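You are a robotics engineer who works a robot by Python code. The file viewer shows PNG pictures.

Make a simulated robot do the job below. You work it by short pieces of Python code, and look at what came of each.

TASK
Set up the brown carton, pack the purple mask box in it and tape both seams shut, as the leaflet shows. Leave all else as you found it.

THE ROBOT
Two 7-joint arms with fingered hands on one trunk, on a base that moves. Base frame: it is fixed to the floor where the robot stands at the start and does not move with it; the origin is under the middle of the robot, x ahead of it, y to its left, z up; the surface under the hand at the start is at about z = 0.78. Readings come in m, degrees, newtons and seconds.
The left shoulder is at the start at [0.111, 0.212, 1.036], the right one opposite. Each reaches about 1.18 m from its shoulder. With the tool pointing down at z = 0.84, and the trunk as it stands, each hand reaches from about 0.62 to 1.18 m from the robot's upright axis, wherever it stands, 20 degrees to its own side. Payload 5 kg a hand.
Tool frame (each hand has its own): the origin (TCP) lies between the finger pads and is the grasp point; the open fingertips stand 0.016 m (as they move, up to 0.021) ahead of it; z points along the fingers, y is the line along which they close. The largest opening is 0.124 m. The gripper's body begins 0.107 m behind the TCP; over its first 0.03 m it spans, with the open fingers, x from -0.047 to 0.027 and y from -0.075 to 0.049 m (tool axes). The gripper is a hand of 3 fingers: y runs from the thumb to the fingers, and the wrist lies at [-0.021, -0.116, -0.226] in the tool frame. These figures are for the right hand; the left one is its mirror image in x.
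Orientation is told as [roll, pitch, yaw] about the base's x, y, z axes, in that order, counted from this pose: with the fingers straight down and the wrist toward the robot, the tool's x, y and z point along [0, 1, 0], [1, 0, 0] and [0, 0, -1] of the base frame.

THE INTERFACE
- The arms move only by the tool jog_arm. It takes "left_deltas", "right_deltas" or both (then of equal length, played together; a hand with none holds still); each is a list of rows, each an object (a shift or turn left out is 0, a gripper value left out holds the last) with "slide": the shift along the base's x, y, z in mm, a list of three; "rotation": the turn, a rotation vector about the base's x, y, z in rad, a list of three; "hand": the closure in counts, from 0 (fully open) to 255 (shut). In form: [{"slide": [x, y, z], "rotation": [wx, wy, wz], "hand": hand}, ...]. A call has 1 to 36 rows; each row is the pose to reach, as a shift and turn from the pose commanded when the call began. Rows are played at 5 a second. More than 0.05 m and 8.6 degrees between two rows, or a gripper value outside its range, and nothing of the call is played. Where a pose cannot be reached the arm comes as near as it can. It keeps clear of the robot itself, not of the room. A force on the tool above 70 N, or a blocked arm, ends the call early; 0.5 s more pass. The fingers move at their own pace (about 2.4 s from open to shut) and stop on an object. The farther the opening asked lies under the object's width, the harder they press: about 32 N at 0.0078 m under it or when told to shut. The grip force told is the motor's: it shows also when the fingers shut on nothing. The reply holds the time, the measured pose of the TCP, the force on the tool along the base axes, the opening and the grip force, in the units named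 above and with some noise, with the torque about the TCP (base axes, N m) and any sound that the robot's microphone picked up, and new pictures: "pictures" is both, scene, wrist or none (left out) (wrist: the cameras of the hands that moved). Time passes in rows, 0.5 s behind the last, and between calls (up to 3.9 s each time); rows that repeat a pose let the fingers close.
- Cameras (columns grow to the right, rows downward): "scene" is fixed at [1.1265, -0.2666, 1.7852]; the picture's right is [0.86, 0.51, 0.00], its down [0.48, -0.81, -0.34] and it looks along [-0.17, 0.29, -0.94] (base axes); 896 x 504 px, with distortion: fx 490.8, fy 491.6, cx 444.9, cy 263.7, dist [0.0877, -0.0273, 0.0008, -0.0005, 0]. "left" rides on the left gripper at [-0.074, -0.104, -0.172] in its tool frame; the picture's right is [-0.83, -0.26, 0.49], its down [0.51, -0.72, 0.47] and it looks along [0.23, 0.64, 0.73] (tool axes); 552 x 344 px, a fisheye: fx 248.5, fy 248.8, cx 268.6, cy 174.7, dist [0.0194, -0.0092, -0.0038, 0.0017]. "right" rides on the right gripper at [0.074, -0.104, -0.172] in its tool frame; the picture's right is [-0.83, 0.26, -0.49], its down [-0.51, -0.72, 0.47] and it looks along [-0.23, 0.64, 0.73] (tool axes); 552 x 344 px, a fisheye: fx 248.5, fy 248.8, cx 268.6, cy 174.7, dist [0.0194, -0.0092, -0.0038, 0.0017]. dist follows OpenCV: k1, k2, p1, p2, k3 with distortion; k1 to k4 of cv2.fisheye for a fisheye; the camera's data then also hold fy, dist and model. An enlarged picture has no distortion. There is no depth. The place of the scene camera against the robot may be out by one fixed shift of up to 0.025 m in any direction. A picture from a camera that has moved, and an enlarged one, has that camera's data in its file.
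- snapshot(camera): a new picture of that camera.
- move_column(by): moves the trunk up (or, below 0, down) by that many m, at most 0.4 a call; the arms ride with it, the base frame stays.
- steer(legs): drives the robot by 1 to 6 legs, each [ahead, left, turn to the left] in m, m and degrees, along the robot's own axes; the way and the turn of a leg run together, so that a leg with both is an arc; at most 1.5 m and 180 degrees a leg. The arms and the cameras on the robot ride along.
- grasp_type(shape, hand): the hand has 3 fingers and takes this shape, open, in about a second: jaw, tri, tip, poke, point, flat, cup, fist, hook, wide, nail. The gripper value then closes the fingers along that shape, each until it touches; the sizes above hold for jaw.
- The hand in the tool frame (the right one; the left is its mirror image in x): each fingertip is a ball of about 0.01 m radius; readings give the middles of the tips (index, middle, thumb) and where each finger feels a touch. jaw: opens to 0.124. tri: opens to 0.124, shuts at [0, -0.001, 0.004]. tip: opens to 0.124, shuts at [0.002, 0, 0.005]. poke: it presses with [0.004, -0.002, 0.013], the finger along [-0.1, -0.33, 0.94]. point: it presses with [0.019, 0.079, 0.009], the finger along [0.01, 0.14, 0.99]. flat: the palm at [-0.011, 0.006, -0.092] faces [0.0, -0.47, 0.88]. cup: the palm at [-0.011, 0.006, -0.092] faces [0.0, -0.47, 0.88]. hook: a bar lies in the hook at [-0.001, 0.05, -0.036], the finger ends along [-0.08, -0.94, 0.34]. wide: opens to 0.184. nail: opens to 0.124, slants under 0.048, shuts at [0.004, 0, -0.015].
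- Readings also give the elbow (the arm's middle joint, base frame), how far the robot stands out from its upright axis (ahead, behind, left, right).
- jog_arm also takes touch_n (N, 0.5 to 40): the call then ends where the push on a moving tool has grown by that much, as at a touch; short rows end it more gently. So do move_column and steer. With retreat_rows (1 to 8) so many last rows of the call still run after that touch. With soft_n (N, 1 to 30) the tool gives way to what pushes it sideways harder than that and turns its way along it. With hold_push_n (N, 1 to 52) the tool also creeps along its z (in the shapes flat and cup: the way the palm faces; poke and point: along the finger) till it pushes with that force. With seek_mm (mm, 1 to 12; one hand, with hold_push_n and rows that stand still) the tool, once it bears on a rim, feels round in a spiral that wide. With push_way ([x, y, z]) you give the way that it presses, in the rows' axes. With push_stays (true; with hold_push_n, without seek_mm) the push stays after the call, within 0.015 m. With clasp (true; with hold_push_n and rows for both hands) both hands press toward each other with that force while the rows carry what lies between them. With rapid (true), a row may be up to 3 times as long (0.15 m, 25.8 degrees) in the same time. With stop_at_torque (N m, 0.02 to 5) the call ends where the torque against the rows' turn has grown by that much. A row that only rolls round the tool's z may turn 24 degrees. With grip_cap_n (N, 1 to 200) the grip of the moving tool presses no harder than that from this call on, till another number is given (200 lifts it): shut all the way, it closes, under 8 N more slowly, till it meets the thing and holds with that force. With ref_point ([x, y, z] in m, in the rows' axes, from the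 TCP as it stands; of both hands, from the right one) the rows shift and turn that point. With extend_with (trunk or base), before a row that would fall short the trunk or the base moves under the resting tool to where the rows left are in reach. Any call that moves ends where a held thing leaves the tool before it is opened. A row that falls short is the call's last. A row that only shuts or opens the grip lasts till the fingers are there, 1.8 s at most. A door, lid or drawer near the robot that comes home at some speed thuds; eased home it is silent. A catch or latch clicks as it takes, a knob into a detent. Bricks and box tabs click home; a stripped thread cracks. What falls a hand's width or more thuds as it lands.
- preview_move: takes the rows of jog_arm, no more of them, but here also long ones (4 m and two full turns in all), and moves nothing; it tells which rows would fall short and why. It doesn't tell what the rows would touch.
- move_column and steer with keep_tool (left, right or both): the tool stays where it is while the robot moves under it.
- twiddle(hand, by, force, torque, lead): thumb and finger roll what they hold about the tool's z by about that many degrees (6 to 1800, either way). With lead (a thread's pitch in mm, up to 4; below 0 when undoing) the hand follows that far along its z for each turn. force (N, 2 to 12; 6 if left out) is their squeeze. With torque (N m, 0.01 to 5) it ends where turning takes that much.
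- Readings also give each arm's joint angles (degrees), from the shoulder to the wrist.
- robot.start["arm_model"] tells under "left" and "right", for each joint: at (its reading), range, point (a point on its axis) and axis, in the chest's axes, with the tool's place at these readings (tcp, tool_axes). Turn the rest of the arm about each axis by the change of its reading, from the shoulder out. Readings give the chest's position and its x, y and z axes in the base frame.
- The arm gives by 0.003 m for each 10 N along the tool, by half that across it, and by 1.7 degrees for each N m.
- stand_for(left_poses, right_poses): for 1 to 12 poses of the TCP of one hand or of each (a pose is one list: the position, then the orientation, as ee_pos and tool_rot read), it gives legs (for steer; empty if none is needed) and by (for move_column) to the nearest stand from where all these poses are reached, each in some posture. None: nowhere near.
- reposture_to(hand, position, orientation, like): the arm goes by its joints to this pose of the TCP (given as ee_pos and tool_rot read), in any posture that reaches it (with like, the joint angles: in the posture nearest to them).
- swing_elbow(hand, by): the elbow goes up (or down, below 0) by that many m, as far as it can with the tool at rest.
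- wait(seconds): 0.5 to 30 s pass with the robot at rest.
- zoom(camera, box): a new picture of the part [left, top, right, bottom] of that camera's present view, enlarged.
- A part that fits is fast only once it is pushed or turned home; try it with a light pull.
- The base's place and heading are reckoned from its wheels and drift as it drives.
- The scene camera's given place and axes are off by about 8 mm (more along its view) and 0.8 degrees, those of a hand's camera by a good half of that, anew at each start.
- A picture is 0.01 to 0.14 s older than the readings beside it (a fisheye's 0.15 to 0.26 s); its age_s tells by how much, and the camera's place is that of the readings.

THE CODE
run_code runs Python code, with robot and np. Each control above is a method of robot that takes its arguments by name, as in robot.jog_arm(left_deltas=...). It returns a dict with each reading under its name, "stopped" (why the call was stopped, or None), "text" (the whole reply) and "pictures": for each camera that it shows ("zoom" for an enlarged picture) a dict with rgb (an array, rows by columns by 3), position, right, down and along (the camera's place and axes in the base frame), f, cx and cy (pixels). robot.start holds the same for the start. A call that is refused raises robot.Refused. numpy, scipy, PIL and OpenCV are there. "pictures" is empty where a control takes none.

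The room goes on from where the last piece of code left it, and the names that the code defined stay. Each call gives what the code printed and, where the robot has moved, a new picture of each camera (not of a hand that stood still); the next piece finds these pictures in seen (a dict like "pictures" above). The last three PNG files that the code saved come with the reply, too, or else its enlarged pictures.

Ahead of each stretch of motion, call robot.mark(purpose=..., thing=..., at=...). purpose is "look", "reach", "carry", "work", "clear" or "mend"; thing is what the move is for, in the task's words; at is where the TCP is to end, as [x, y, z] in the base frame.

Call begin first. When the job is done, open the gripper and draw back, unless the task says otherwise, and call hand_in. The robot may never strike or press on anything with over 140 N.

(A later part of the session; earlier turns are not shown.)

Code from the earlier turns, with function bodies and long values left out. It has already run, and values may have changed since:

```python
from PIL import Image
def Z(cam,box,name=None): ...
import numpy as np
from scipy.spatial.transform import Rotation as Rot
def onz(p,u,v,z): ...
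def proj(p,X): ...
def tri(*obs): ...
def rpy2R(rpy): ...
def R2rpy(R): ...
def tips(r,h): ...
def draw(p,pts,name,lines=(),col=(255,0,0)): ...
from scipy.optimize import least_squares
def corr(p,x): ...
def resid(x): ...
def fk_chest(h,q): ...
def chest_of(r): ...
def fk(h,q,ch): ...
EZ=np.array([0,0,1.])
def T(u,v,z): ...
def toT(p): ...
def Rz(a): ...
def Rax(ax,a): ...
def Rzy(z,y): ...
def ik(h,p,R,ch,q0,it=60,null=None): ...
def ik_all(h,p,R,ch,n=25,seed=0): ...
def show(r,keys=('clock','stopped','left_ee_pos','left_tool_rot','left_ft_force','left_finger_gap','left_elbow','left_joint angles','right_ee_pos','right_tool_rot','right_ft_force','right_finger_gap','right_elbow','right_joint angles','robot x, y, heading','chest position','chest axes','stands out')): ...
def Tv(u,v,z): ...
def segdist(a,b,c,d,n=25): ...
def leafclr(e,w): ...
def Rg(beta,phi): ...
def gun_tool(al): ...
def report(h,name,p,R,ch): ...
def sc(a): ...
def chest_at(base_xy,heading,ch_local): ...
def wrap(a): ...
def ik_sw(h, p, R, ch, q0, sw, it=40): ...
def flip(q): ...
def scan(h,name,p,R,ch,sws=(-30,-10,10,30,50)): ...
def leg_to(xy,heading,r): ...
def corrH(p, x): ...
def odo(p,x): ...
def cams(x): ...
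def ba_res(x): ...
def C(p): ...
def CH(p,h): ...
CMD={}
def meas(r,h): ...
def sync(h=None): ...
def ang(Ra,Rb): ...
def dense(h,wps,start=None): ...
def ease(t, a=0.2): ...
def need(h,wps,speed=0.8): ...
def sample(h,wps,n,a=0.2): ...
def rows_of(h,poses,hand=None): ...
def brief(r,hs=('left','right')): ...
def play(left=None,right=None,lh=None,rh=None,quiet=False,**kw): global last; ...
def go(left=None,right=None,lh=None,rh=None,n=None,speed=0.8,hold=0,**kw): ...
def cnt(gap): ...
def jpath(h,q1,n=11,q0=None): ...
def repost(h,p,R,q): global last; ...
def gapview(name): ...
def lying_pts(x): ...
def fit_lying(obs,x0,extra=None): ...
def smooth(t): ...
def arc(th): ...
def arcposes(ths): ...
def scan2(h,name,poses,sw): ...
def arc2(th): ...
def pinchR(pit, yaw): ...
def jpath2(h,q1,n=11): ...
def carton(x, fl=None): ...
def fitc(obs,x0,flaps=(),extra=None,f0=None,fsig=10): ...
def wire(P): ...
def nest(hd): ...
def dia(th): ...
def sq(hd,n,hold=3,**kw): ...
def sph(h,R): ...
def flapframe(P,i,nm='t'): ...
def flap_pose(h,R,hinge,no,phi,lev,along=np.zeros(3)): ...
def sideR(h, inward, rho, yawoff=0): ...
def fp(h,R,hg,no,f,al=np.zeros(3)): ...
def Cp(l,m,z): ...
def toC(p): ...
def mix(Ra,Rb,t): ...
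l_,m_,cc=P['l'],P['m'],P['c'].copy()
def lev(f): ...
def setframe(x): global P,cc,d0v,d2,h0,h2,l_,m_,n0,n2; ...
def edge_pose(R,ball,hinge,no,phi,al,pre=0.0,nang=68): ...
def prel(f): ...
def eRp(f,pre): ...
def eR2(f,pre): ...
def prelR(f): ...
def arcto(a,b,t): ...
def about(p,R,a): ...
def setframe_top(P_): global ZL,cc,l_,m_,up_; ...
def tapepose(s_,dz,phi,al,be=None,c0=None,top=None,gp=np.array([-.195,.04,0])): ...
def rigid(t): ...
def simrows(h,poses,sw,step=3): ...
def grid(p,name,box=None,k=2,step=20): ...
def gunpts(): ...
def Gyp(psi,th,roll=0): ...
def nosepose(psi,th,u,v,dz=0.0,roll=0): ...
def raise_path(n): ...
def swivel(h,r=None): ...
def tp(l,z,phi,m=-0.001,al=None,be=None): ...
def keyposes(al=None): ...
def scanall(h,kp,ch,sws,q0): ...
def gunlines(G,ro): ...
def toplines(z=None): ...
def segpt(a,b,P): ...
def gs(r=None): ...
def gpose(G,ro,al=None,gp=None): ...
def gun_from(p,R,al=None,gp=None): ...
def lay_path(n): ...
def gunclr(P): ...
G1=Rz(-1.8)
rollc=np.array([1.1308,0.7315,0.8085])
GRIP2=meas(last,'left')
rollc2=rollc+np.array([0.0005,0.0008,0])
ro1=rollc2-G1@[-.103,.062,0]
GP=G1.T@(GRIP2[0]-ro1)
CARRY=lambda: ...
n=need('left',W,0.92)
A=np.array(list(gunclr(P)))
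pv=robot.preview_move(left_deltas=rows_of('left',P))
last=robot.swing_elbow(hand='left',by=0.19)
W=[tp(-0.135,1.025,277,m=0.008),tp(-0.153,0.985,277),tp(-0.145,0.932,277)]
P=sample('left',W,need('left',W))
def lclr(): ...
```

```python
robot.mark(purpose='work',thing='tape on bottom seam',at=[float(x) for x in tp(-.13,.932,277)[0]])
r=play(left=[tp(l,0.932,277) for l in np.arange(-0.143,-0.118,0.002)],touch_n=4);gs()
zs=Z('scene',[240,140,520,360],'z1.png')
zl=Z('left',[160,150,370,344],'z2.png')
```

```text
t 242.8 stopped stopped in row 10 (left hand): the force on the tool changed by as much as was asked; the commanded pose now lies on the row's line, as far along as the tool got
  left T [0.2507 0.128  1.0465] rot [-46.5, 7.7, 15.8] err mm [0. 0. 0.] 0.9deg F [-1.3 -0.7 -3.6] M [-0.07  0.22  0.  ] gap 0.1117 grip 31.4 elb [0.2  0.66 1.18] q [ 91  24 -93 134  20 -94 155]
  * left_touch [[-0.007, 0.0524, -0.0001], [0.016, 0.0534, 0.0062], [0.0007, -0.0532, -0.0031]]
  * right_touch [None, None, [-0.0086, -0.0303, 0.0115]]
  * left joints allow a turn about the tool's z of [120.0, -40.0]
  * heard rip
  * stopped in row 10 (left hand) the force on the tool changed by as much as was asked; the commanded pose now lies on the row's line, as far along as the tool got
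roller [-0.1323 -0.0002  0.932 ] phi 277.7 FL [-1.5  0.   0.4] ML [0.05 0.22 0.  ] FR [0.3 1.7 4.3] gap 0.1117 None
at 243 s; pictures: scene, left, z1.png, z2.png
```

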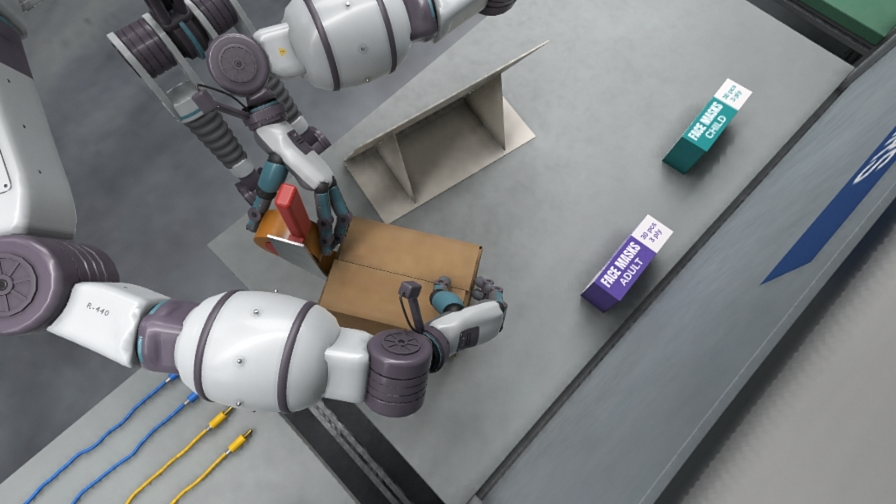

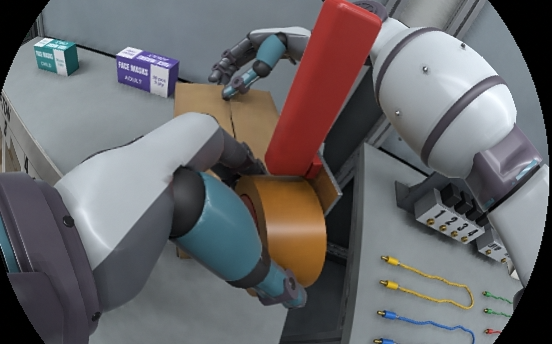

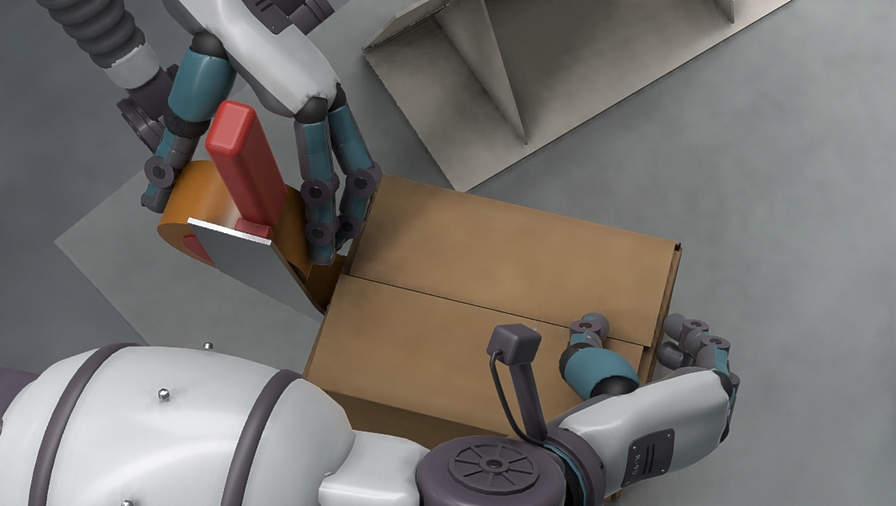

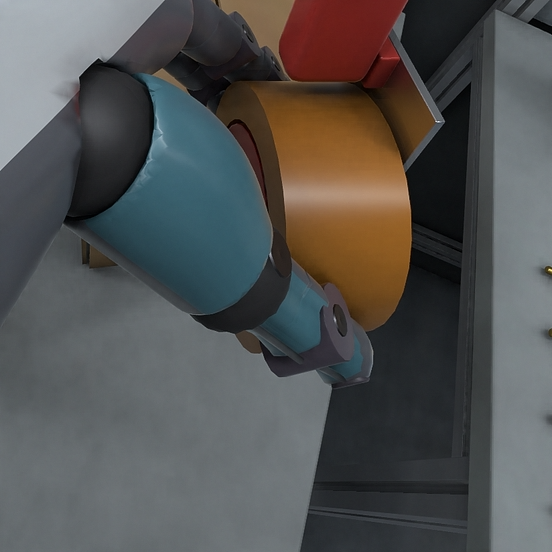

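```python
print(last['text'])
zs=Z('scene',[300,190,520,350]);draw(C(zs),[],'z1.png',toplines())
sr=robot.snapshot(camera='right');pr=CH(sr['pictures']['right'],'right');draw(pr,[],'r.png',toplines())
```

```text
clock: 242.8
left_ee_pos: [0.7625, -0.1296, 1.0465]
left_tool_rot: [-46.5, 7.7, 15.8]
left_ft_force: [-1.4, -0.4, -3.6]
left_ft_torque: [-0.01, 0.23, 0.0]
left_finger_gap: 0.1117
left_gripper_force: 31.4
left_shape: jaw
left_fingertips: [[-0.0078, 0.0608, 0.0069], [0.0165, 0.0602, 0.0058], [-0.0017, -0.061, 0.0047]]
left_touch: [[-0.007, 0.0524, -0.0001], [0.016, 0.0534, 0.0062], [0.0007, -0.0532, -0.0031]]
left_joint angles: [91.0, 24.3, -92.7, 133.7, 20.1, -93.9, 155.3]
left_elbow: [0.8406, 0.3969, 1.1832]
right_ee_pos: [1.0417, -0.0518, 0.9996]
right_tool_rot: [43.2, 12.2, 26.4]
right_ft_force: [-0.2, 1.7, 4.3]
right_ft_torque: [-0.04, 0.13, -0.01]
right_finger_gap: 0.0401
right_gripper_force: 0.0
right_shape: jaw
right_fingertips: [[0.0083, 0.0291, 0.0051], [-0.0157, 0.0288, 0.0048], [-0.0002, -0.0309, 0.0034]]
right_touch: [-, -, [-0.0086, -0.0303, 0.0115]]
right_joint angles: [90.6, 29.8, -76.3, 67.1, 114.7, -64.5, 3.1]
right_elbow: [0.6201, -0.3618, 1.1938]
left joints allow a turn about the tool's z of: [120.0, -40.0]
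trunk travel left (down, up): [-0.506, 0.057]
robot x, y, heading: [0.2859, 0.1613, -14.8]
stands out: [0.9, 0.26, 0.451, 0.509]
chest position: [0.3102, 0.1529, 1.3258]
chest axes: [[0.9157, -0.2453, -0.3183], [0.2588, 0.9659, 0.0002], [0.3074, -0.0826, 0.948]]
heard: rip
stopped in row 10 (left hand): the force on the tool changed by as much as was asked; the commanded pose now lies on the row's line, as far along as the tool got
at 243 s; pictures: z1.png, r.png
```

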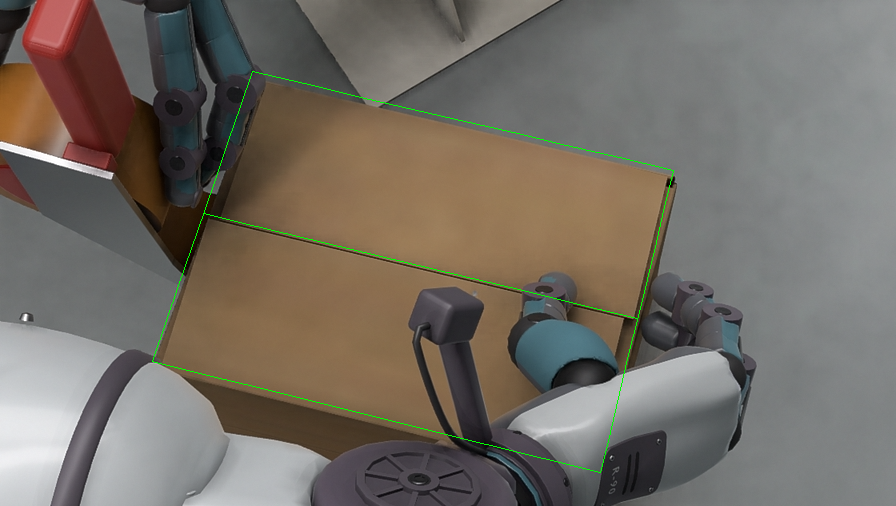

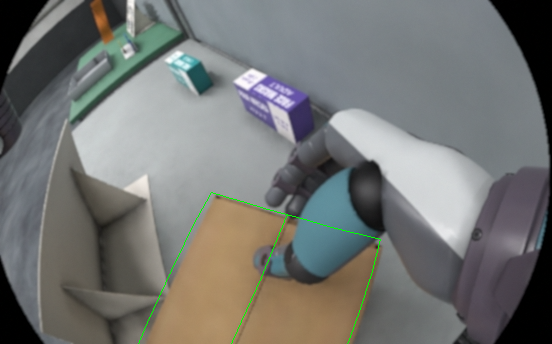

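```python
pR,RR=CMD['right'];pR=np.array([1.0406,-0.0522,0.9963])
CMD['right']=(pR,RR)
r=play(right=[(pR+[0,0,-0.0018],RR),(pR+[0,0,-0.0035],RR)],left=[tp(-0.1312,0.932,277),tp(-0.1302,0.932,277)]);gs()
r=play(left=[tp(-0.1302,z,277) for z in 0.932+0.045*ease(np.arange(1,9)/8,0.2)],hold_push_n=3,push_way=[float(x) for x in l_]);gs();print(r['text'][-400:])
zs=Z('scene',[240,140,520,360],'z1.png')
zl=Z('left',[130,150,370,344],'z2.png')
```

```text
t 243.6 stopped None
  left T [0.2504 0.1278 1.046 ] rot [-46.9, 7.7, 16.1] err mm [-0.9 -0.4  0.1] 0.7deg F [-2.6 -1.4 -3.7] M [-0.16  0.28 -0.05] gap 0.1118 grip 31.8 elb [0.19 0.66 1.18] q [ 91  24 -93 134  20 -94 156]
  right T [0.5032 0.2722 0.9984] rot [43.1, 12.4, 26.4] err mm [2.1 0.5 5.6] 0.6deg F [ 2.3 -0.1  8.6] M [-0.17  0.23  0.01] gap 0.0389 grip 0.0 elb [ 0.17 -0.13  1.19] q [ 90  30 -76  67 115 -64   3]
  * left_touch [[-0.0072, 0.0517, 0.0005], [0.0156, 0.0534, 0.0065], [0.0013, -0.0533, -0.0033]]
  * right_touch [None, None, [-0.0072, -0.0317, 0.0131]]
  * left joints allow a turn about the tool's z of [120.0, -40.0]
  * right joints allow a turn about the tool's z of [130.0, -60.0]
roller [-0.1325 -0.0007  0.9315] phi 277.7 FL [-3.   0.1  0.3] ML [-0.    0.32 -0.05] FR [ 1.9 -1.3  8.6] gap 0.1118 None
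t 245.5 stopped None
  left T [0.2515 0.1279 1.0904] rot [-46.6, 7.4, 16.2] err mm [0. 0. 0.] 0.6deg F [-2.3 -2.3 -4.4] M [-0.19  0.37 -0.07] gap 0.1118 grip 32.0 elb [0.2  0.66 1.2 ] q [ 93  24 -88 135  25 -97 154]
  * left_touch [[-0.0066, 0.0534, 0.0005], [0.0163, 0.0536, 0.0061], [0.0007, -0.0532, -0.0033]]
  * right_touch [None, None, [-0.008, -0.0315, 0.013]]
  * left joints allow a turn about the tool's z of [360.0, -40.0]
roller [-0.1309 -0.0005  0.9761] phi 277.4 FL [-3.2 -0.9 -0.4] ML [ 0.02  0.41 -0.07] FR [ 2.4 -0.5  8.1] gap 0.1118 None
6, -76.2, 66.7, 114.7, -64.6, 2.9]
right_elbow: [0.6227, -0.3627, 1.1949]
left joints allow a turn about the tool's z of: [360.0, -40.0]
trunk travel left (down, up): [-0.506, 0.057]
robot x, y, heading: [0.2859, 0.1613, -14.8]
stands out: [0.901, 0.26, 0.447, 0.508]
chest position: [0.31, 0.1531, 1.3259]
chest axes: [[0.9158, -0.2455, -0.3179], [0.2589, 0.9659, 0.0001], [0.3071, -0.0824, 0.9481]]
at 246 s; pictures: scene, left, z1.png, z2.png
```

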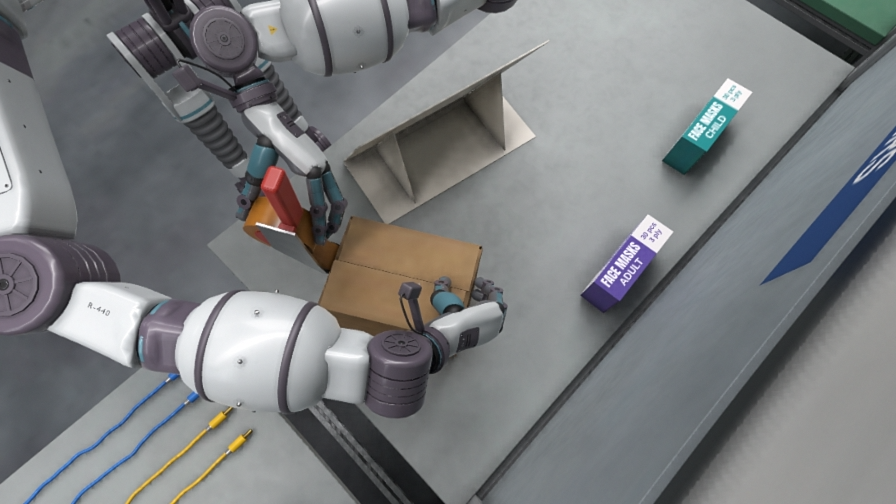

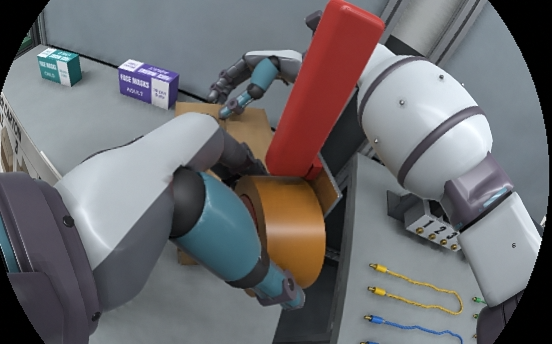

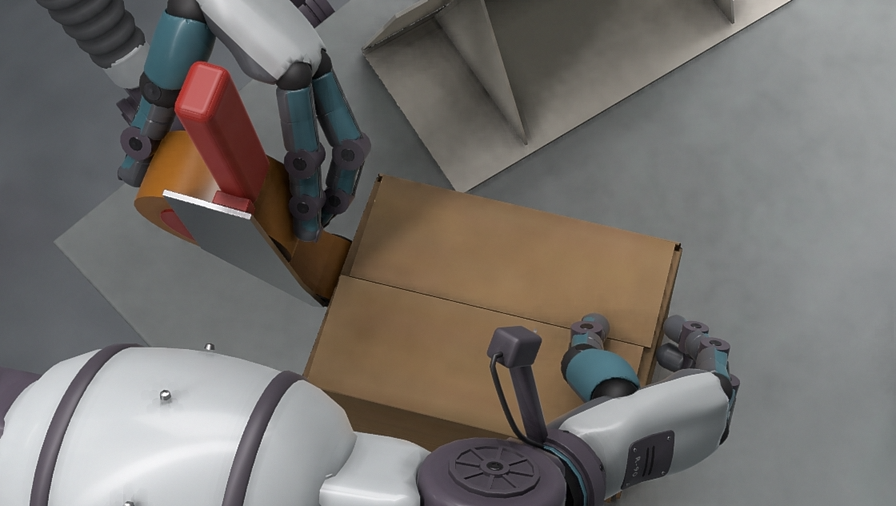

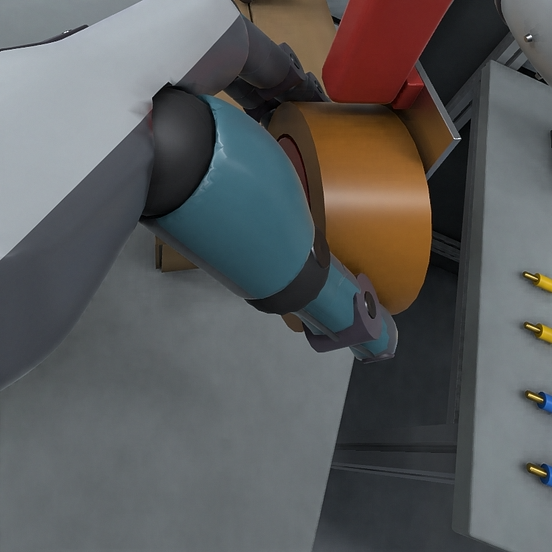

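```python
CMD['left']=tp(-0.1286,0.977,277)
pts_=[(-.1286,.981,277),(-.128,.986,277.3),(-.126,.991,277.6),(-.123,.995,278),(-.119,.998,278.5),(-.114,.9995,279),(-.108,1.0,279.5),(-.101,1.0,280),(-.094,1.0,280.5),(-.088,1.0,281),(-.085,1.0,281),(-.085,1.0,281)]
r=play(left=[tp(*x) for x in pts_]);gs()
zs=Z('scene',[270,170,450,330],'z1.png')
zl=Z('left',[130,150,370,344],'z2.png')
```

```text
t 248.4 stopped None
  left T [0.2913 0.1526 1.1246] rot [-47.2, 12.6, 15.7] err mm [-5.9 -2.5  7.6] 1.6deg F [-9.3 -4.9 13.4] M [-0.57  1.08  0.04] gap 0.1091 grip 32.4 elb [0.19 0.7  1.22] q [ 94  30 -82 133  34 -89 150]
  * left_touch [[-0.0072, 0.0481, 0.0093], [0.0149, 0.0487, 0.0062], [-0.0036, -0.0549, -0.0032]]
  * right_touch [None, [-0.0159, 0.0231, 0.0063], [-0.0083, -0.0319, 0.0129]]
  * left joints allow a turn about the tool's z of [360.0, -40.0]
  * heard rip
roller [-0.0947 -0.0008  1.0065] phi 282.6 FL [-10.5   0.4  17.4] ML [0.05 1.22 0.04] FR [ 6.5 -0.2  6.2] gap 0.1091 None
at 248 s; pictures: scene, left, z1.png, z2.png
```

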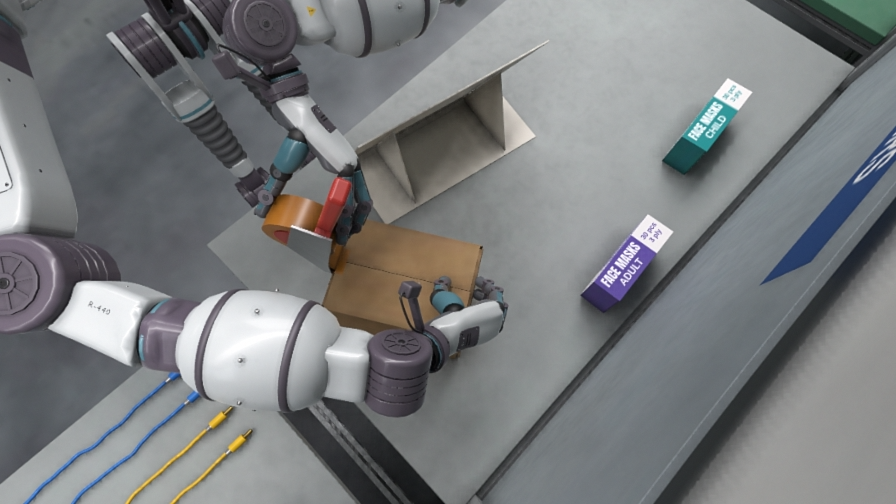

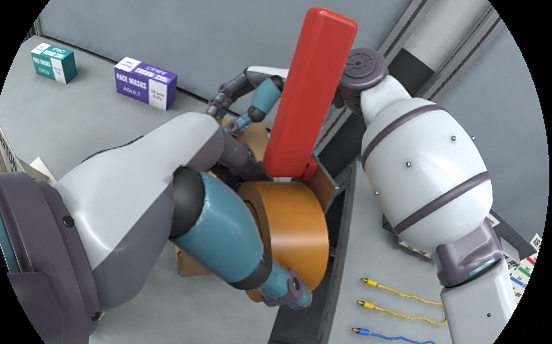

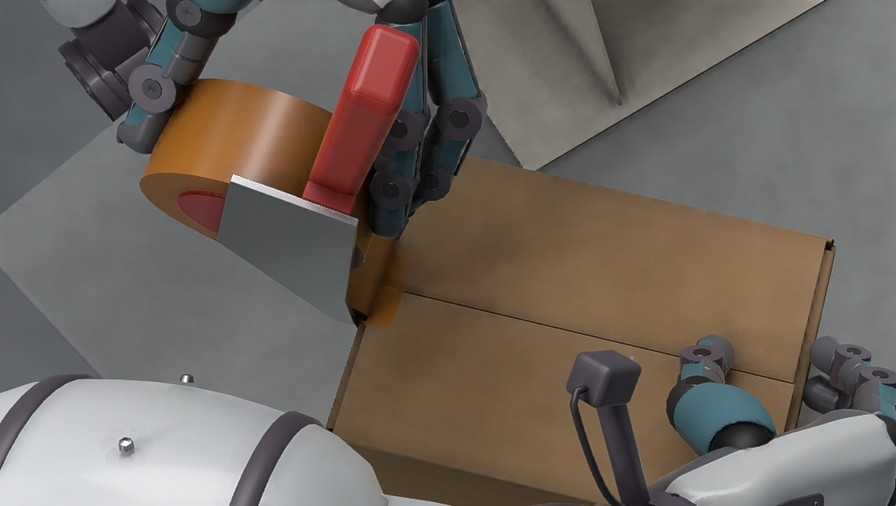

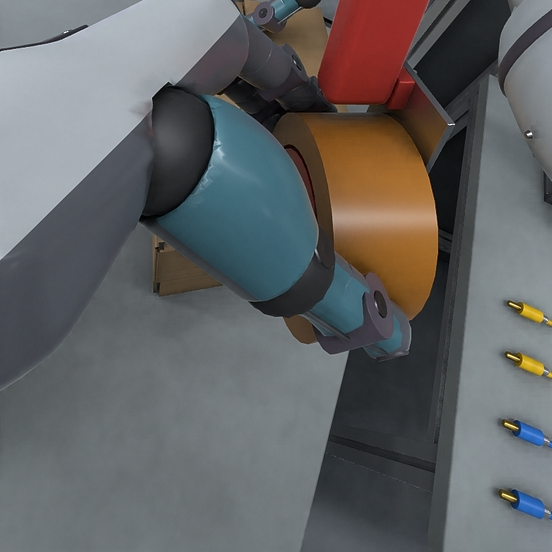

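```python
S1=C(zs);p,R=meas(last,'left');G,ro=gun_from(p,R)
RC=np.array([-.103,.062,0])
def gadj(x,G,ro):
    c=ro+G@RC;G2=G@Rot.from_rotvec(np.radians([x[3],x[4],x[0]])).as_matrix();c2=c+G@np.array([x[1],x[2],x[5]])
    return G2,c2-G2@RC
# reference picture (no load) to calibrate the model points
PM={'py':np.array([-.1725,.081,-.028]),'my':np.array([-.1745,.0235,-.028]),'rl':np.array([0,0,-.026])}
def gfit(S,obs,G,ro):
    def res(x):
        G2,r2=gadj(x,G,ro)
        return np.r_[np.concatenate([proj(S,r2+G2@PM[k])-np.array(v) for k,v in obs.items()]),x[1]/.002,x[2]/.002,x[3]/1.5,x[4]/1.5,x[5]/.001]
    f=least_squares(res,np.zeros(6));return f,gadj(f.x,G,ro)
f,(G2,r2)=gfit(S1,{'py':(231,181),'my':(357,224),'rl':(356,316)},G,ro)
print(f.x,np.round(f.fun,1),toC(r2),toC(ro))
draw(S1,[],'z1.png',gunlines(G2,r2)+toplines())
print(toC(onz(S1,352,314,0.99)),toC(onz(S1,392,330,0.99)),toC(onz(S1,413,255,0.99)),toC(onz(S1,330,430,0.985)),toC(onz(S1,830,243,0.99)))
zz=Z('scene',[315,235,365,285],'z2.png')
```

```text
[ 8.5802  0.0035  0.0027 -0.2073 -1.1717 -0.0013] [-2.2 -1.5  2.6  1.2  0.2 -0.2  1.7  1.3 -0.1 -0.8 -1.3] [-0.1155  0.0004  0.9993] [-0.0947 -0.0008  1.0065]
[-0.121  -0.0229  0.99  ] [-0.0969 -0.0263  0.99  ] [-0.0991  0.0182  0.99  ] [-0.1132 -0.087   0.985 ] [0.124  0.0819 0.99  ]
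at 248 s; pictures: z1.png, z2.png
```

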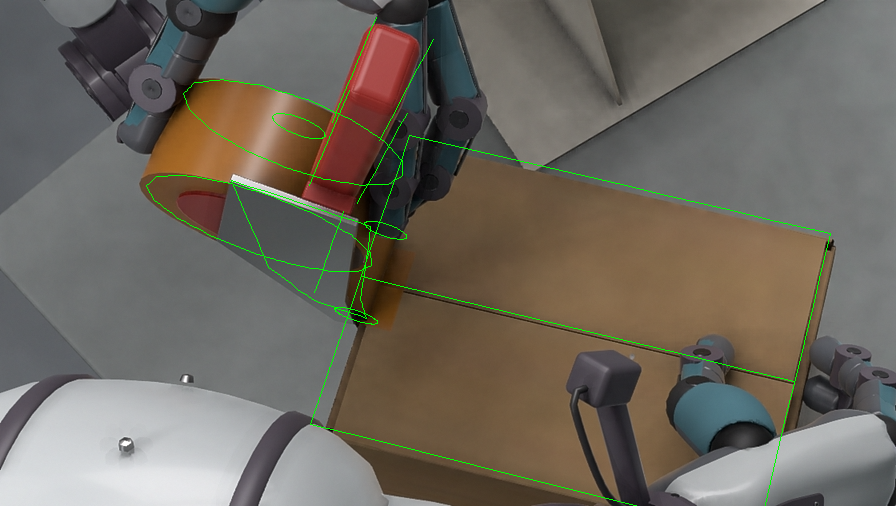

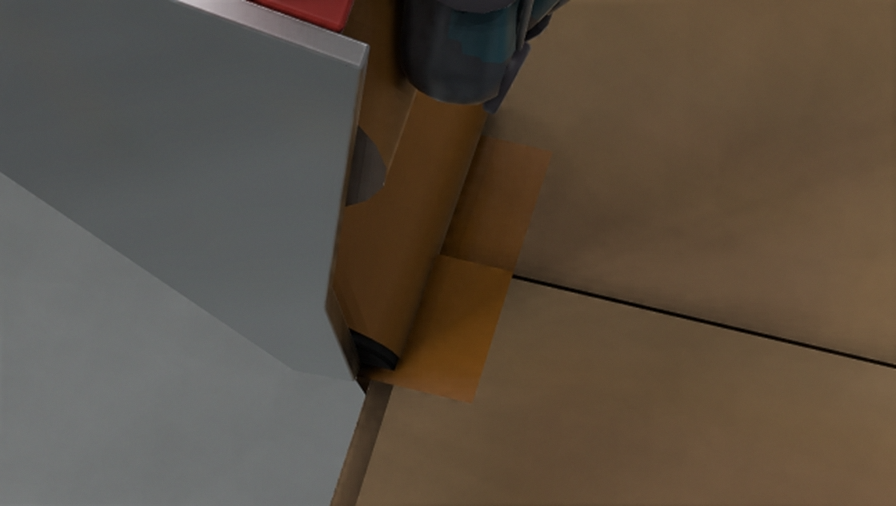

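```python
robot.mark(purpose='mend',thing='tape gun (roller caught on the flap edge)',at=[float(x) for x in tp(-.104,1.004,281)[0]])
r=play(left=[tp(-0.085-0.019*s,1.0+0.004*s,281) for s in (0.2,0.5,0.8,1,1,1)]);gs()
zs=Z('scene',[270,170,450,330]);S1=C(zs);G,ro=gun_from(*meas(last,'left'));draw(S1,[],'z1.png',gunlines(G,ro)+toplines())
Image.fromarray(zs['rgb']).save('z2.png')
```

```text
t 250.1 stopped None
  left T [0.2791 0.1435 1.1249] rot [-47.0, 11.2, 15.8] err mm [-1.7 -2.   3.9] 0.4deg F [-3.1 -2.1  3.8] M [-0.14  0.23 -0.01] gap 0.1114 grip 31.4 elb [0.19 0.69 1.22] q [ 94  28 -82 134  32 -92 151]
  * left_mean force [-4.01, -2.05, 3.81]
  * left_touch [[-0.0072, 0.0498, 0.0091], [0.0155, 0.0532, 0.0045], [0.0031, -0.0513, 0.0016]]
  * right_mean force [5.08, 1.75, 6.41]
  * right_touch [None, [-0.0162, 0.0215, 0.0072], [-0.0077, -0.0332, 0.0128]]
  * left joints allow a turn about the tool's z of [360.0, -40.0]
roller [-0.1069 -0.0021  1.0077] phi 281.2 FL [-4.4 -0.9  7.8] ML [-0.    0.27 -0.01] FR [5.4 0.3 6.4] gap 0.1114 None
at 250 s; pictures: scene, left, z1.png, z2.png
```

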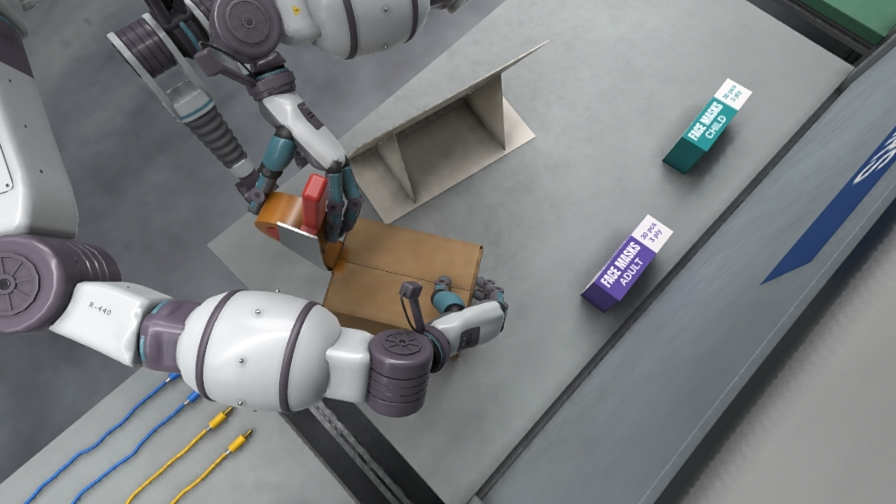

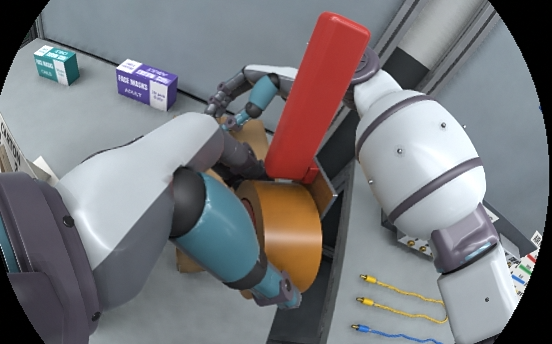

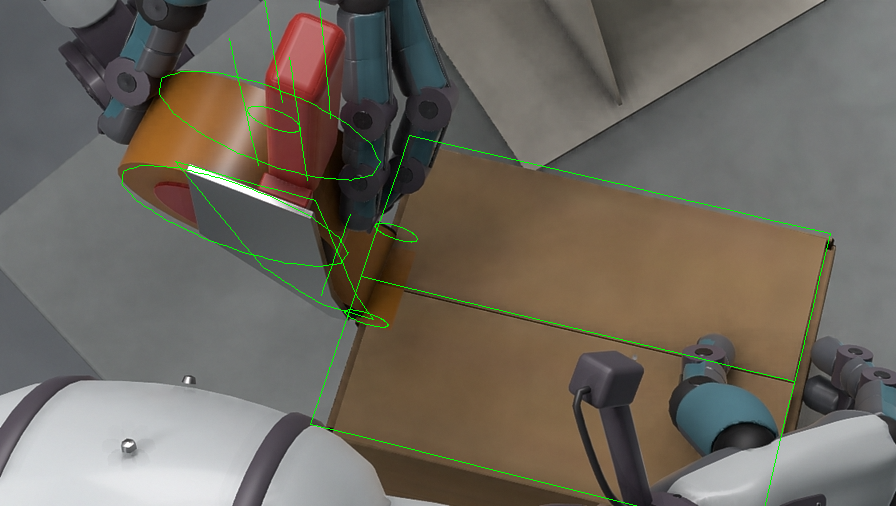

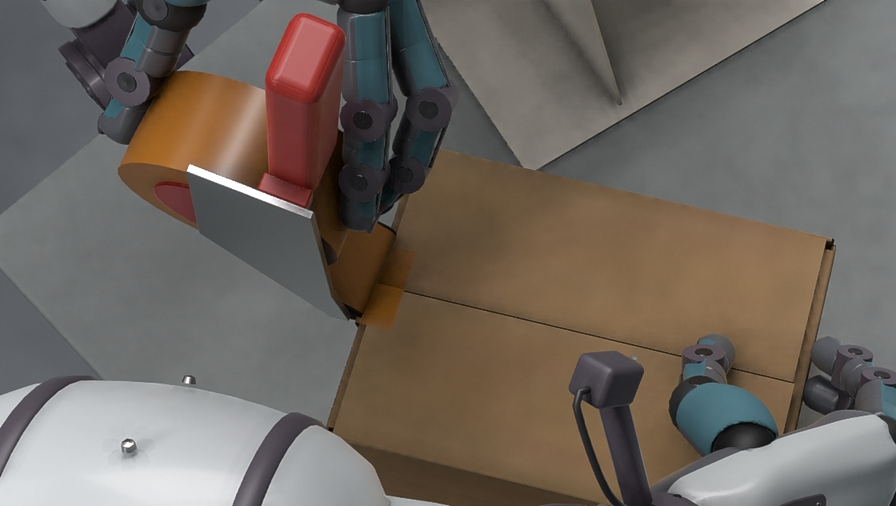

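```python
f,(G2,r2)=gfit(S1,{'py':(189,169),'my':(312,217),'rl':(347,311)},G,ro);print(f.x,np.round(f.fun,1),toC(r2))
robot.mark(purpose='work',thing='tape on bottom seam',at=[float(x) for x in tp(-.085,1.007,281)[0]])
r=play(left=[tp(l,z,281) for l,z in((-.104,1.0055),(-.103,1.007),(-.100,1.008),(-.096,1.008),(-.092,1.008),(-.088,1.008),(-.086,1.008),(-.086,1.008),(-.086,1.008))]);gs()
zs=Z('scene',[270,170,450,330]);S1=C(zs);G,ro=gun_from(*meas(last,'left'));draw(S1,[],'z1.png',gunlines(G,ro)+toplines())
Image.fromarray(zs['rgb']).save('z2.png')
```

```text
[ 5.737   0.0018  0.0001  2.7686 -2.387   0.0011] [-3.4 -0.5  3.4  0.6 -0.   0.4  0.9  0.   1.8 -1.6  1.1] [-0.1188  0.0007  1.0025]
t 252.1 stopped None
  left T [0.2919 0.1524 1.1277] rot [-47.0, 12.3, 15.7] err mm [-4.5 -2.2  2.7] 1.4deg F [-6.5 -4.1  2.1] M [-0.52  0.82 -0.02] gap 0.1106 grip 31.9 elb [0.19 0.7  1.22] q [ 94  29 -81 133  34 -90 149]
  * left_mean force [-7.43, -2.07, 2.7]
  * left_touch [[-0.0066, 0.049, 0.0096], [0.0156, 0.0509, 0.0063], [-0.0035, -0.053, 0.0004]]
  * right_mean force [3.92, 1.25, 5.78]
  * right_touch [None, [-0.0161, 0.0236, 0.0069], [-0.0082, -0.033, 0.0133]]
  * left joints allow a turn about the tool's z of [360.0, -40.0]
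roller [-0.0937 -0.0009  1.0098] phi 282.3 FL [-7.7  0.1  6.7] ML [-0.03  0.97 -0.02] FR [4.1 0.1 5.8] gap 0.1106 None
at 252 s; pictures: scene, left, z1.png, z2.png
```

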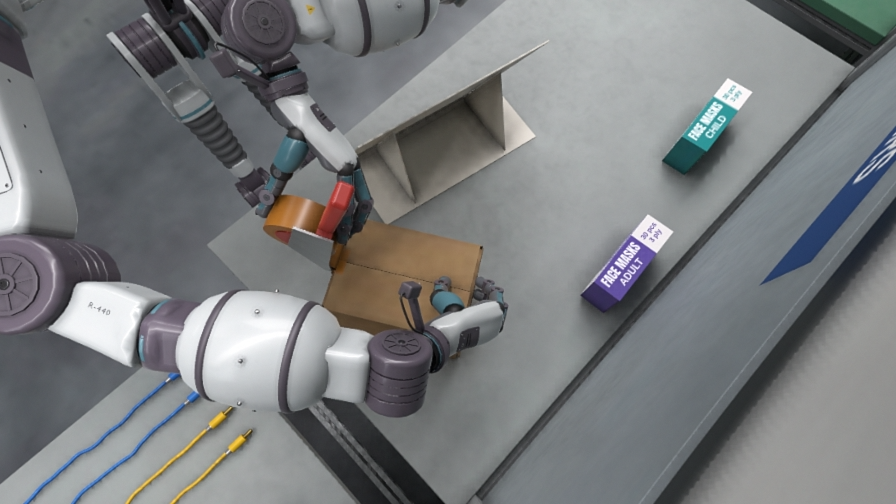

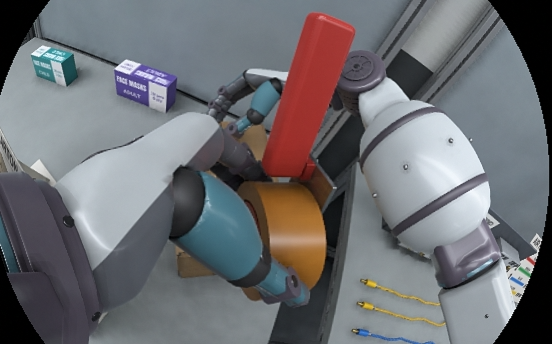

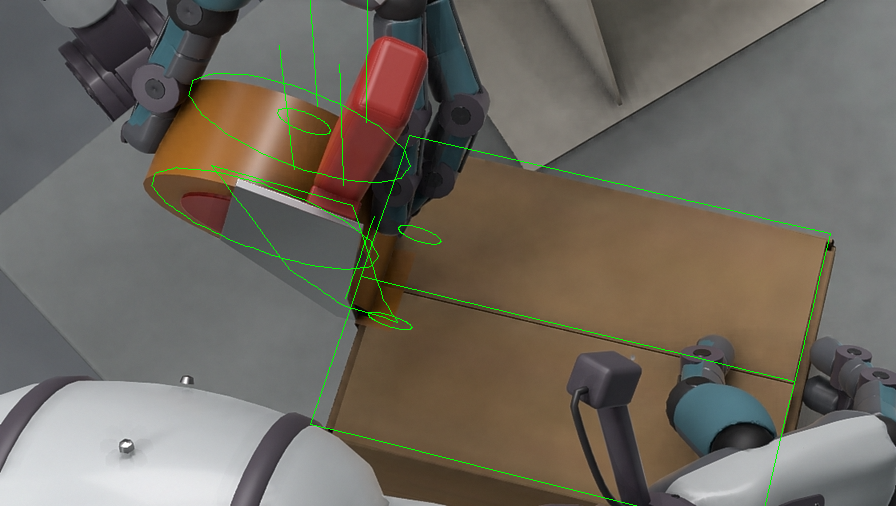

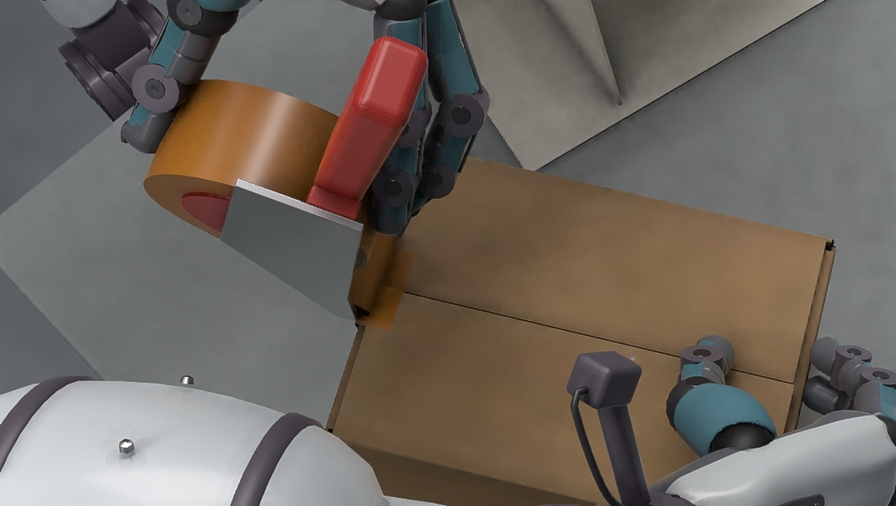

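```python
robot.mark(purpose='mend',thing='tape gun (roller caught on the flap edge)',at=[float(x) for x in tp(-.098,1.017,292)[0]])
pR,RR=CMD['right']
L=[tp(*x) for x in((-.091,1.009,281),(-.097,1.011,282),(-.102,1.014,284),(-.103,1.017,287),(-.101,1.018,290),(-.099,1.018,292),(-.098,1.018,293),(-.098,1.018,293),(-.098,1.018,293))]
r=play(left=L,right=[(pR+[0,0,-0.003*min(1,(i+1)/3)],RR) for i in range(len(L))]);gs()
print([toC(t) for t in tips(last,'right')])
zs=Z('scene',[270,170,450,330]);S1=C(zs);G,ro=gun_from(*meas(last,'left'));draw(S1,[],'z1.png',gunlines(G,ro)+toplines())
Image.fromarray(zs['rgb']).save('z2.png')
```

```text
t 254.4 stopped None
  left T [0.3072 0.1609 1.1423] rot [-46.7, 22.5, 16.2] err mm [-0.6 -0.5  1.3] 0.6deg F [-1.   0.9 -3.2] M [-0.    0.05 -0.01] gap 0.1141 grip 31.8 elb [0.18 0.72 1.22] q [ 93  32 -75 130  45 -85 148]
  right T [0.506  0.2733 0.9968] rot [43.2, 12.3, 26.6] err mm [4.9 1.7 7. ] 0.5deg F [ 3.5  3.  11.5] M [-0.13  0.22  0.06] gap 0.0388 grip 0.1 elb [ 0.17 -0.13  1.19] q [ 90  29 -76  66 115 -65   3]
  * left_mean force [0.14, -0.03, -3.93]
  * left_touch [[-0.0067, 0.0466, -0.0099], [0.0147, 0.0543, 0.0044], [0.0003, -0.0504, 0.0004]]
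  * right_mean force [3.62, 1.12, 11.86]
  * right_touch [None, [-0.0156, 0.022, 0.0068], [-0.0072, -0.0328, 0.0135]]
  * left joints allow a turn about the tool's z of [360.0, -50.0]
  * right joints allow a turn about the tool's z of [130.0, -60.0]
roller [-0.0977 -0.0005  1.0194] phi 292.5 FL [ 0.1 -0.1  0.1] ML [ 0.02  0.05 -0.01] FR [ 3.8  0.1 11.9] gap 0.1141 None
[array([0.1403, 0.0154, 0.9925]), array([ 0.1408, -0.0031,  0.9762]), array([ 0.0833, -0.0011,  1.0012])]
at 254 s; pictures: scene, left, z1.png, z2.png
```

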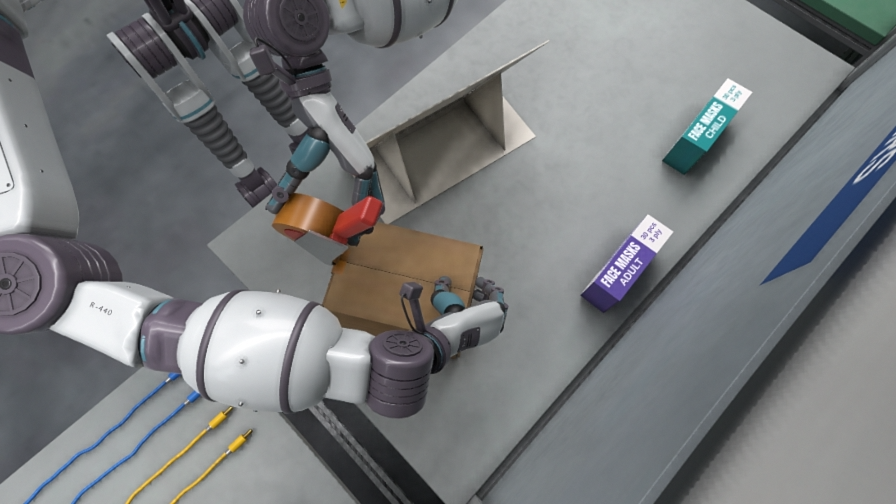

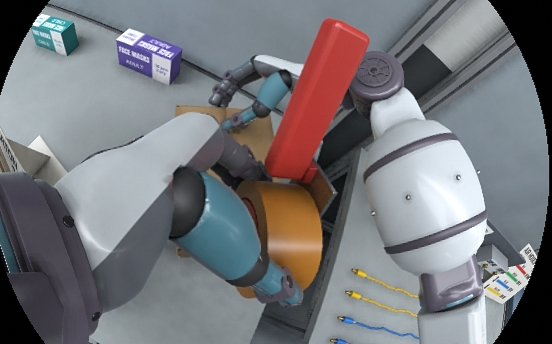

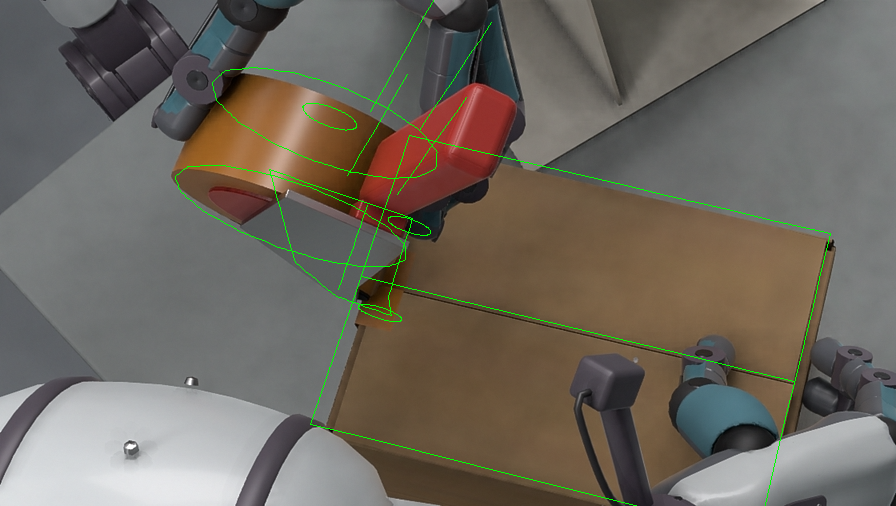

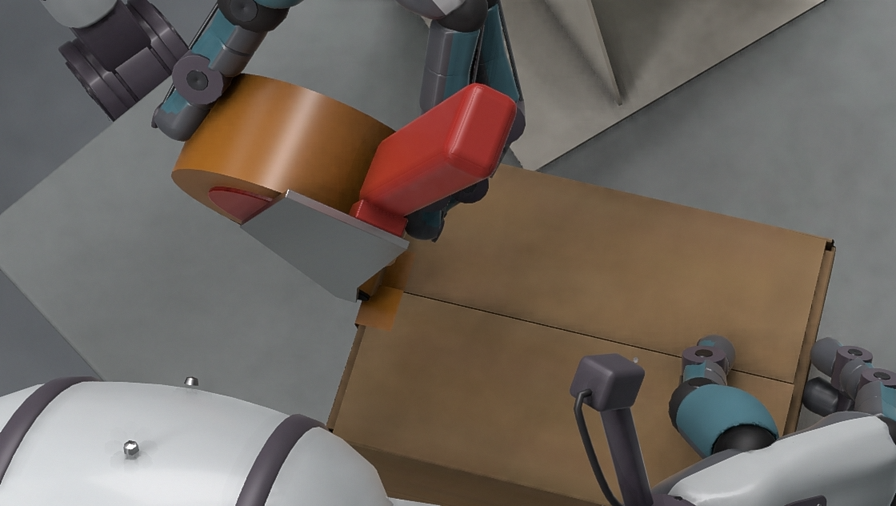

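```python
zs=Z('scene',[295,195,395,280]);Image.fromarray(zs['rgb']).save('z1.png');S1=C(zs)
zl=Z('left',[230,10,400,230]);Image.fromarray(zl['rgb']).save('z2.png');H1=CH(zl,'left')
print(zl['rgb'].shape)
```

```text
(552, 552, 3)
at 254 s; pictures: z1.png, z2.png
```

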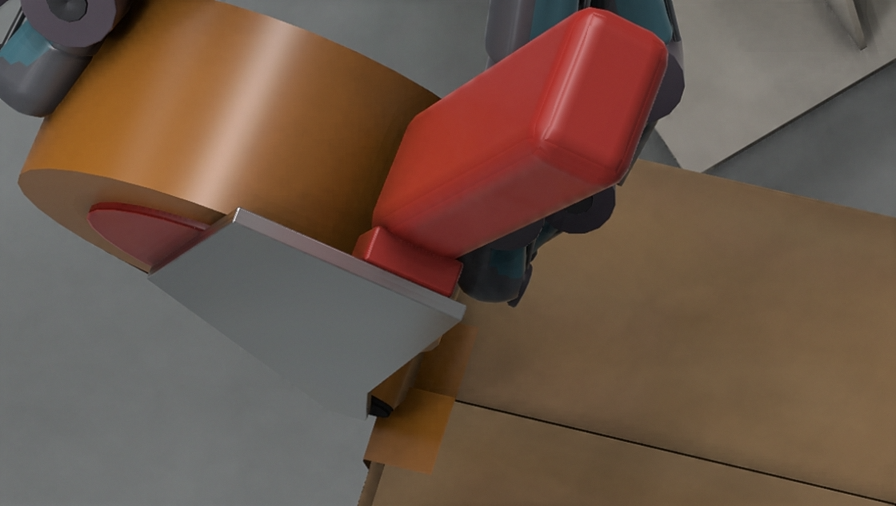

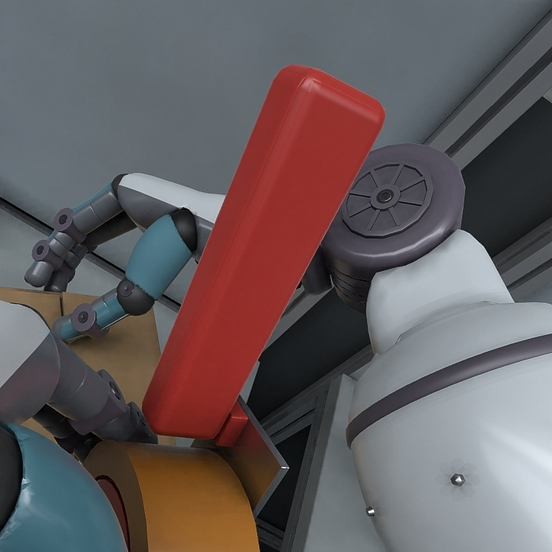

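```python
PM={'py':np.array([-.1735,.0805,-.028]),'my':np.array([-.1750,.0205,-.028]),'rl':np.array([0,0,-.026]),'hr':np.array([-.293,.041,0]),'he':np.array([-.291,.051,0])}
def gfit2(obs,G,ro):
    def res(x):
        G2,r2=gadj(x,G,ro);o=[]
        for S,k,v in obs:
            X=r2+G2@PM[k];d=np.linalg.norm(X-np.array(S['position']))
            o+=list((proj(S,X)-np.array(v))*d/S['f']/0.0012)
        return np.r_[o,x[1]/.004,x[2]/.002,x[3]/3,x[4]/8,x[5]/.003]
    f=least_squares(res,np.zeros(6),x_scale=[1,.001,.001,1,1,.001]);return f,gadj(f.x,G,ro)
p,R=meas(last,'left');G,ro=gun_from(p,R)
f,(G2,r2)=gfit2([(S1,'py',(235,222)),(S1,'my',(461,321)),(S1,'hr',(603,92)),(S1,'rl',(366,402)),(H1,'py',(291,468)),(H1,'he',(337,83))],G,ro)
print(f.x,np.round(f.fun,1),toC(r2),toC(ro));print(np.round(np.array([l_,m_,EZ])@G2,3))
draw(S1,[],'z1.png',gunlines(G2,r2));draw(H1,[],'z2.png',gunlines(G2,r2))
print('tape corners',toC(onz(S1,432,473,0.992)),toC(onz(S1,372,461,0.992)),toC(onz(S1,456,401,0.992)),toC(onz(S1,475,328,0.992)))
```

```text
[ 7.9867  0.0137  0.0001 -0.7314 -4.9486  0.0009] [-1.1  0.6  3.3 -0.2  1.4 -1.1 -1.8  0.6 -2.7  1.2  3.  -0.2  3.4  0.1 -0.2 -0.6  0.3] [-0.1196  0.0103  1.0059] [-0.0977 -0.0005  1.0194]
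[[-0.506 -0.862  0.027]
 [ 0.089 -0.021  0.996]
 [-0.858  0.507  0.088]]
tape corners [-0.0968 -0.0271  0.992 ] [-0.1147 -0.0279  0.992 ] [-0.0968 -0.0044  0.992 ] [-0.0983  0.0187  0.992 ]
at 254 s; pictures: z1.png, z2.png
```

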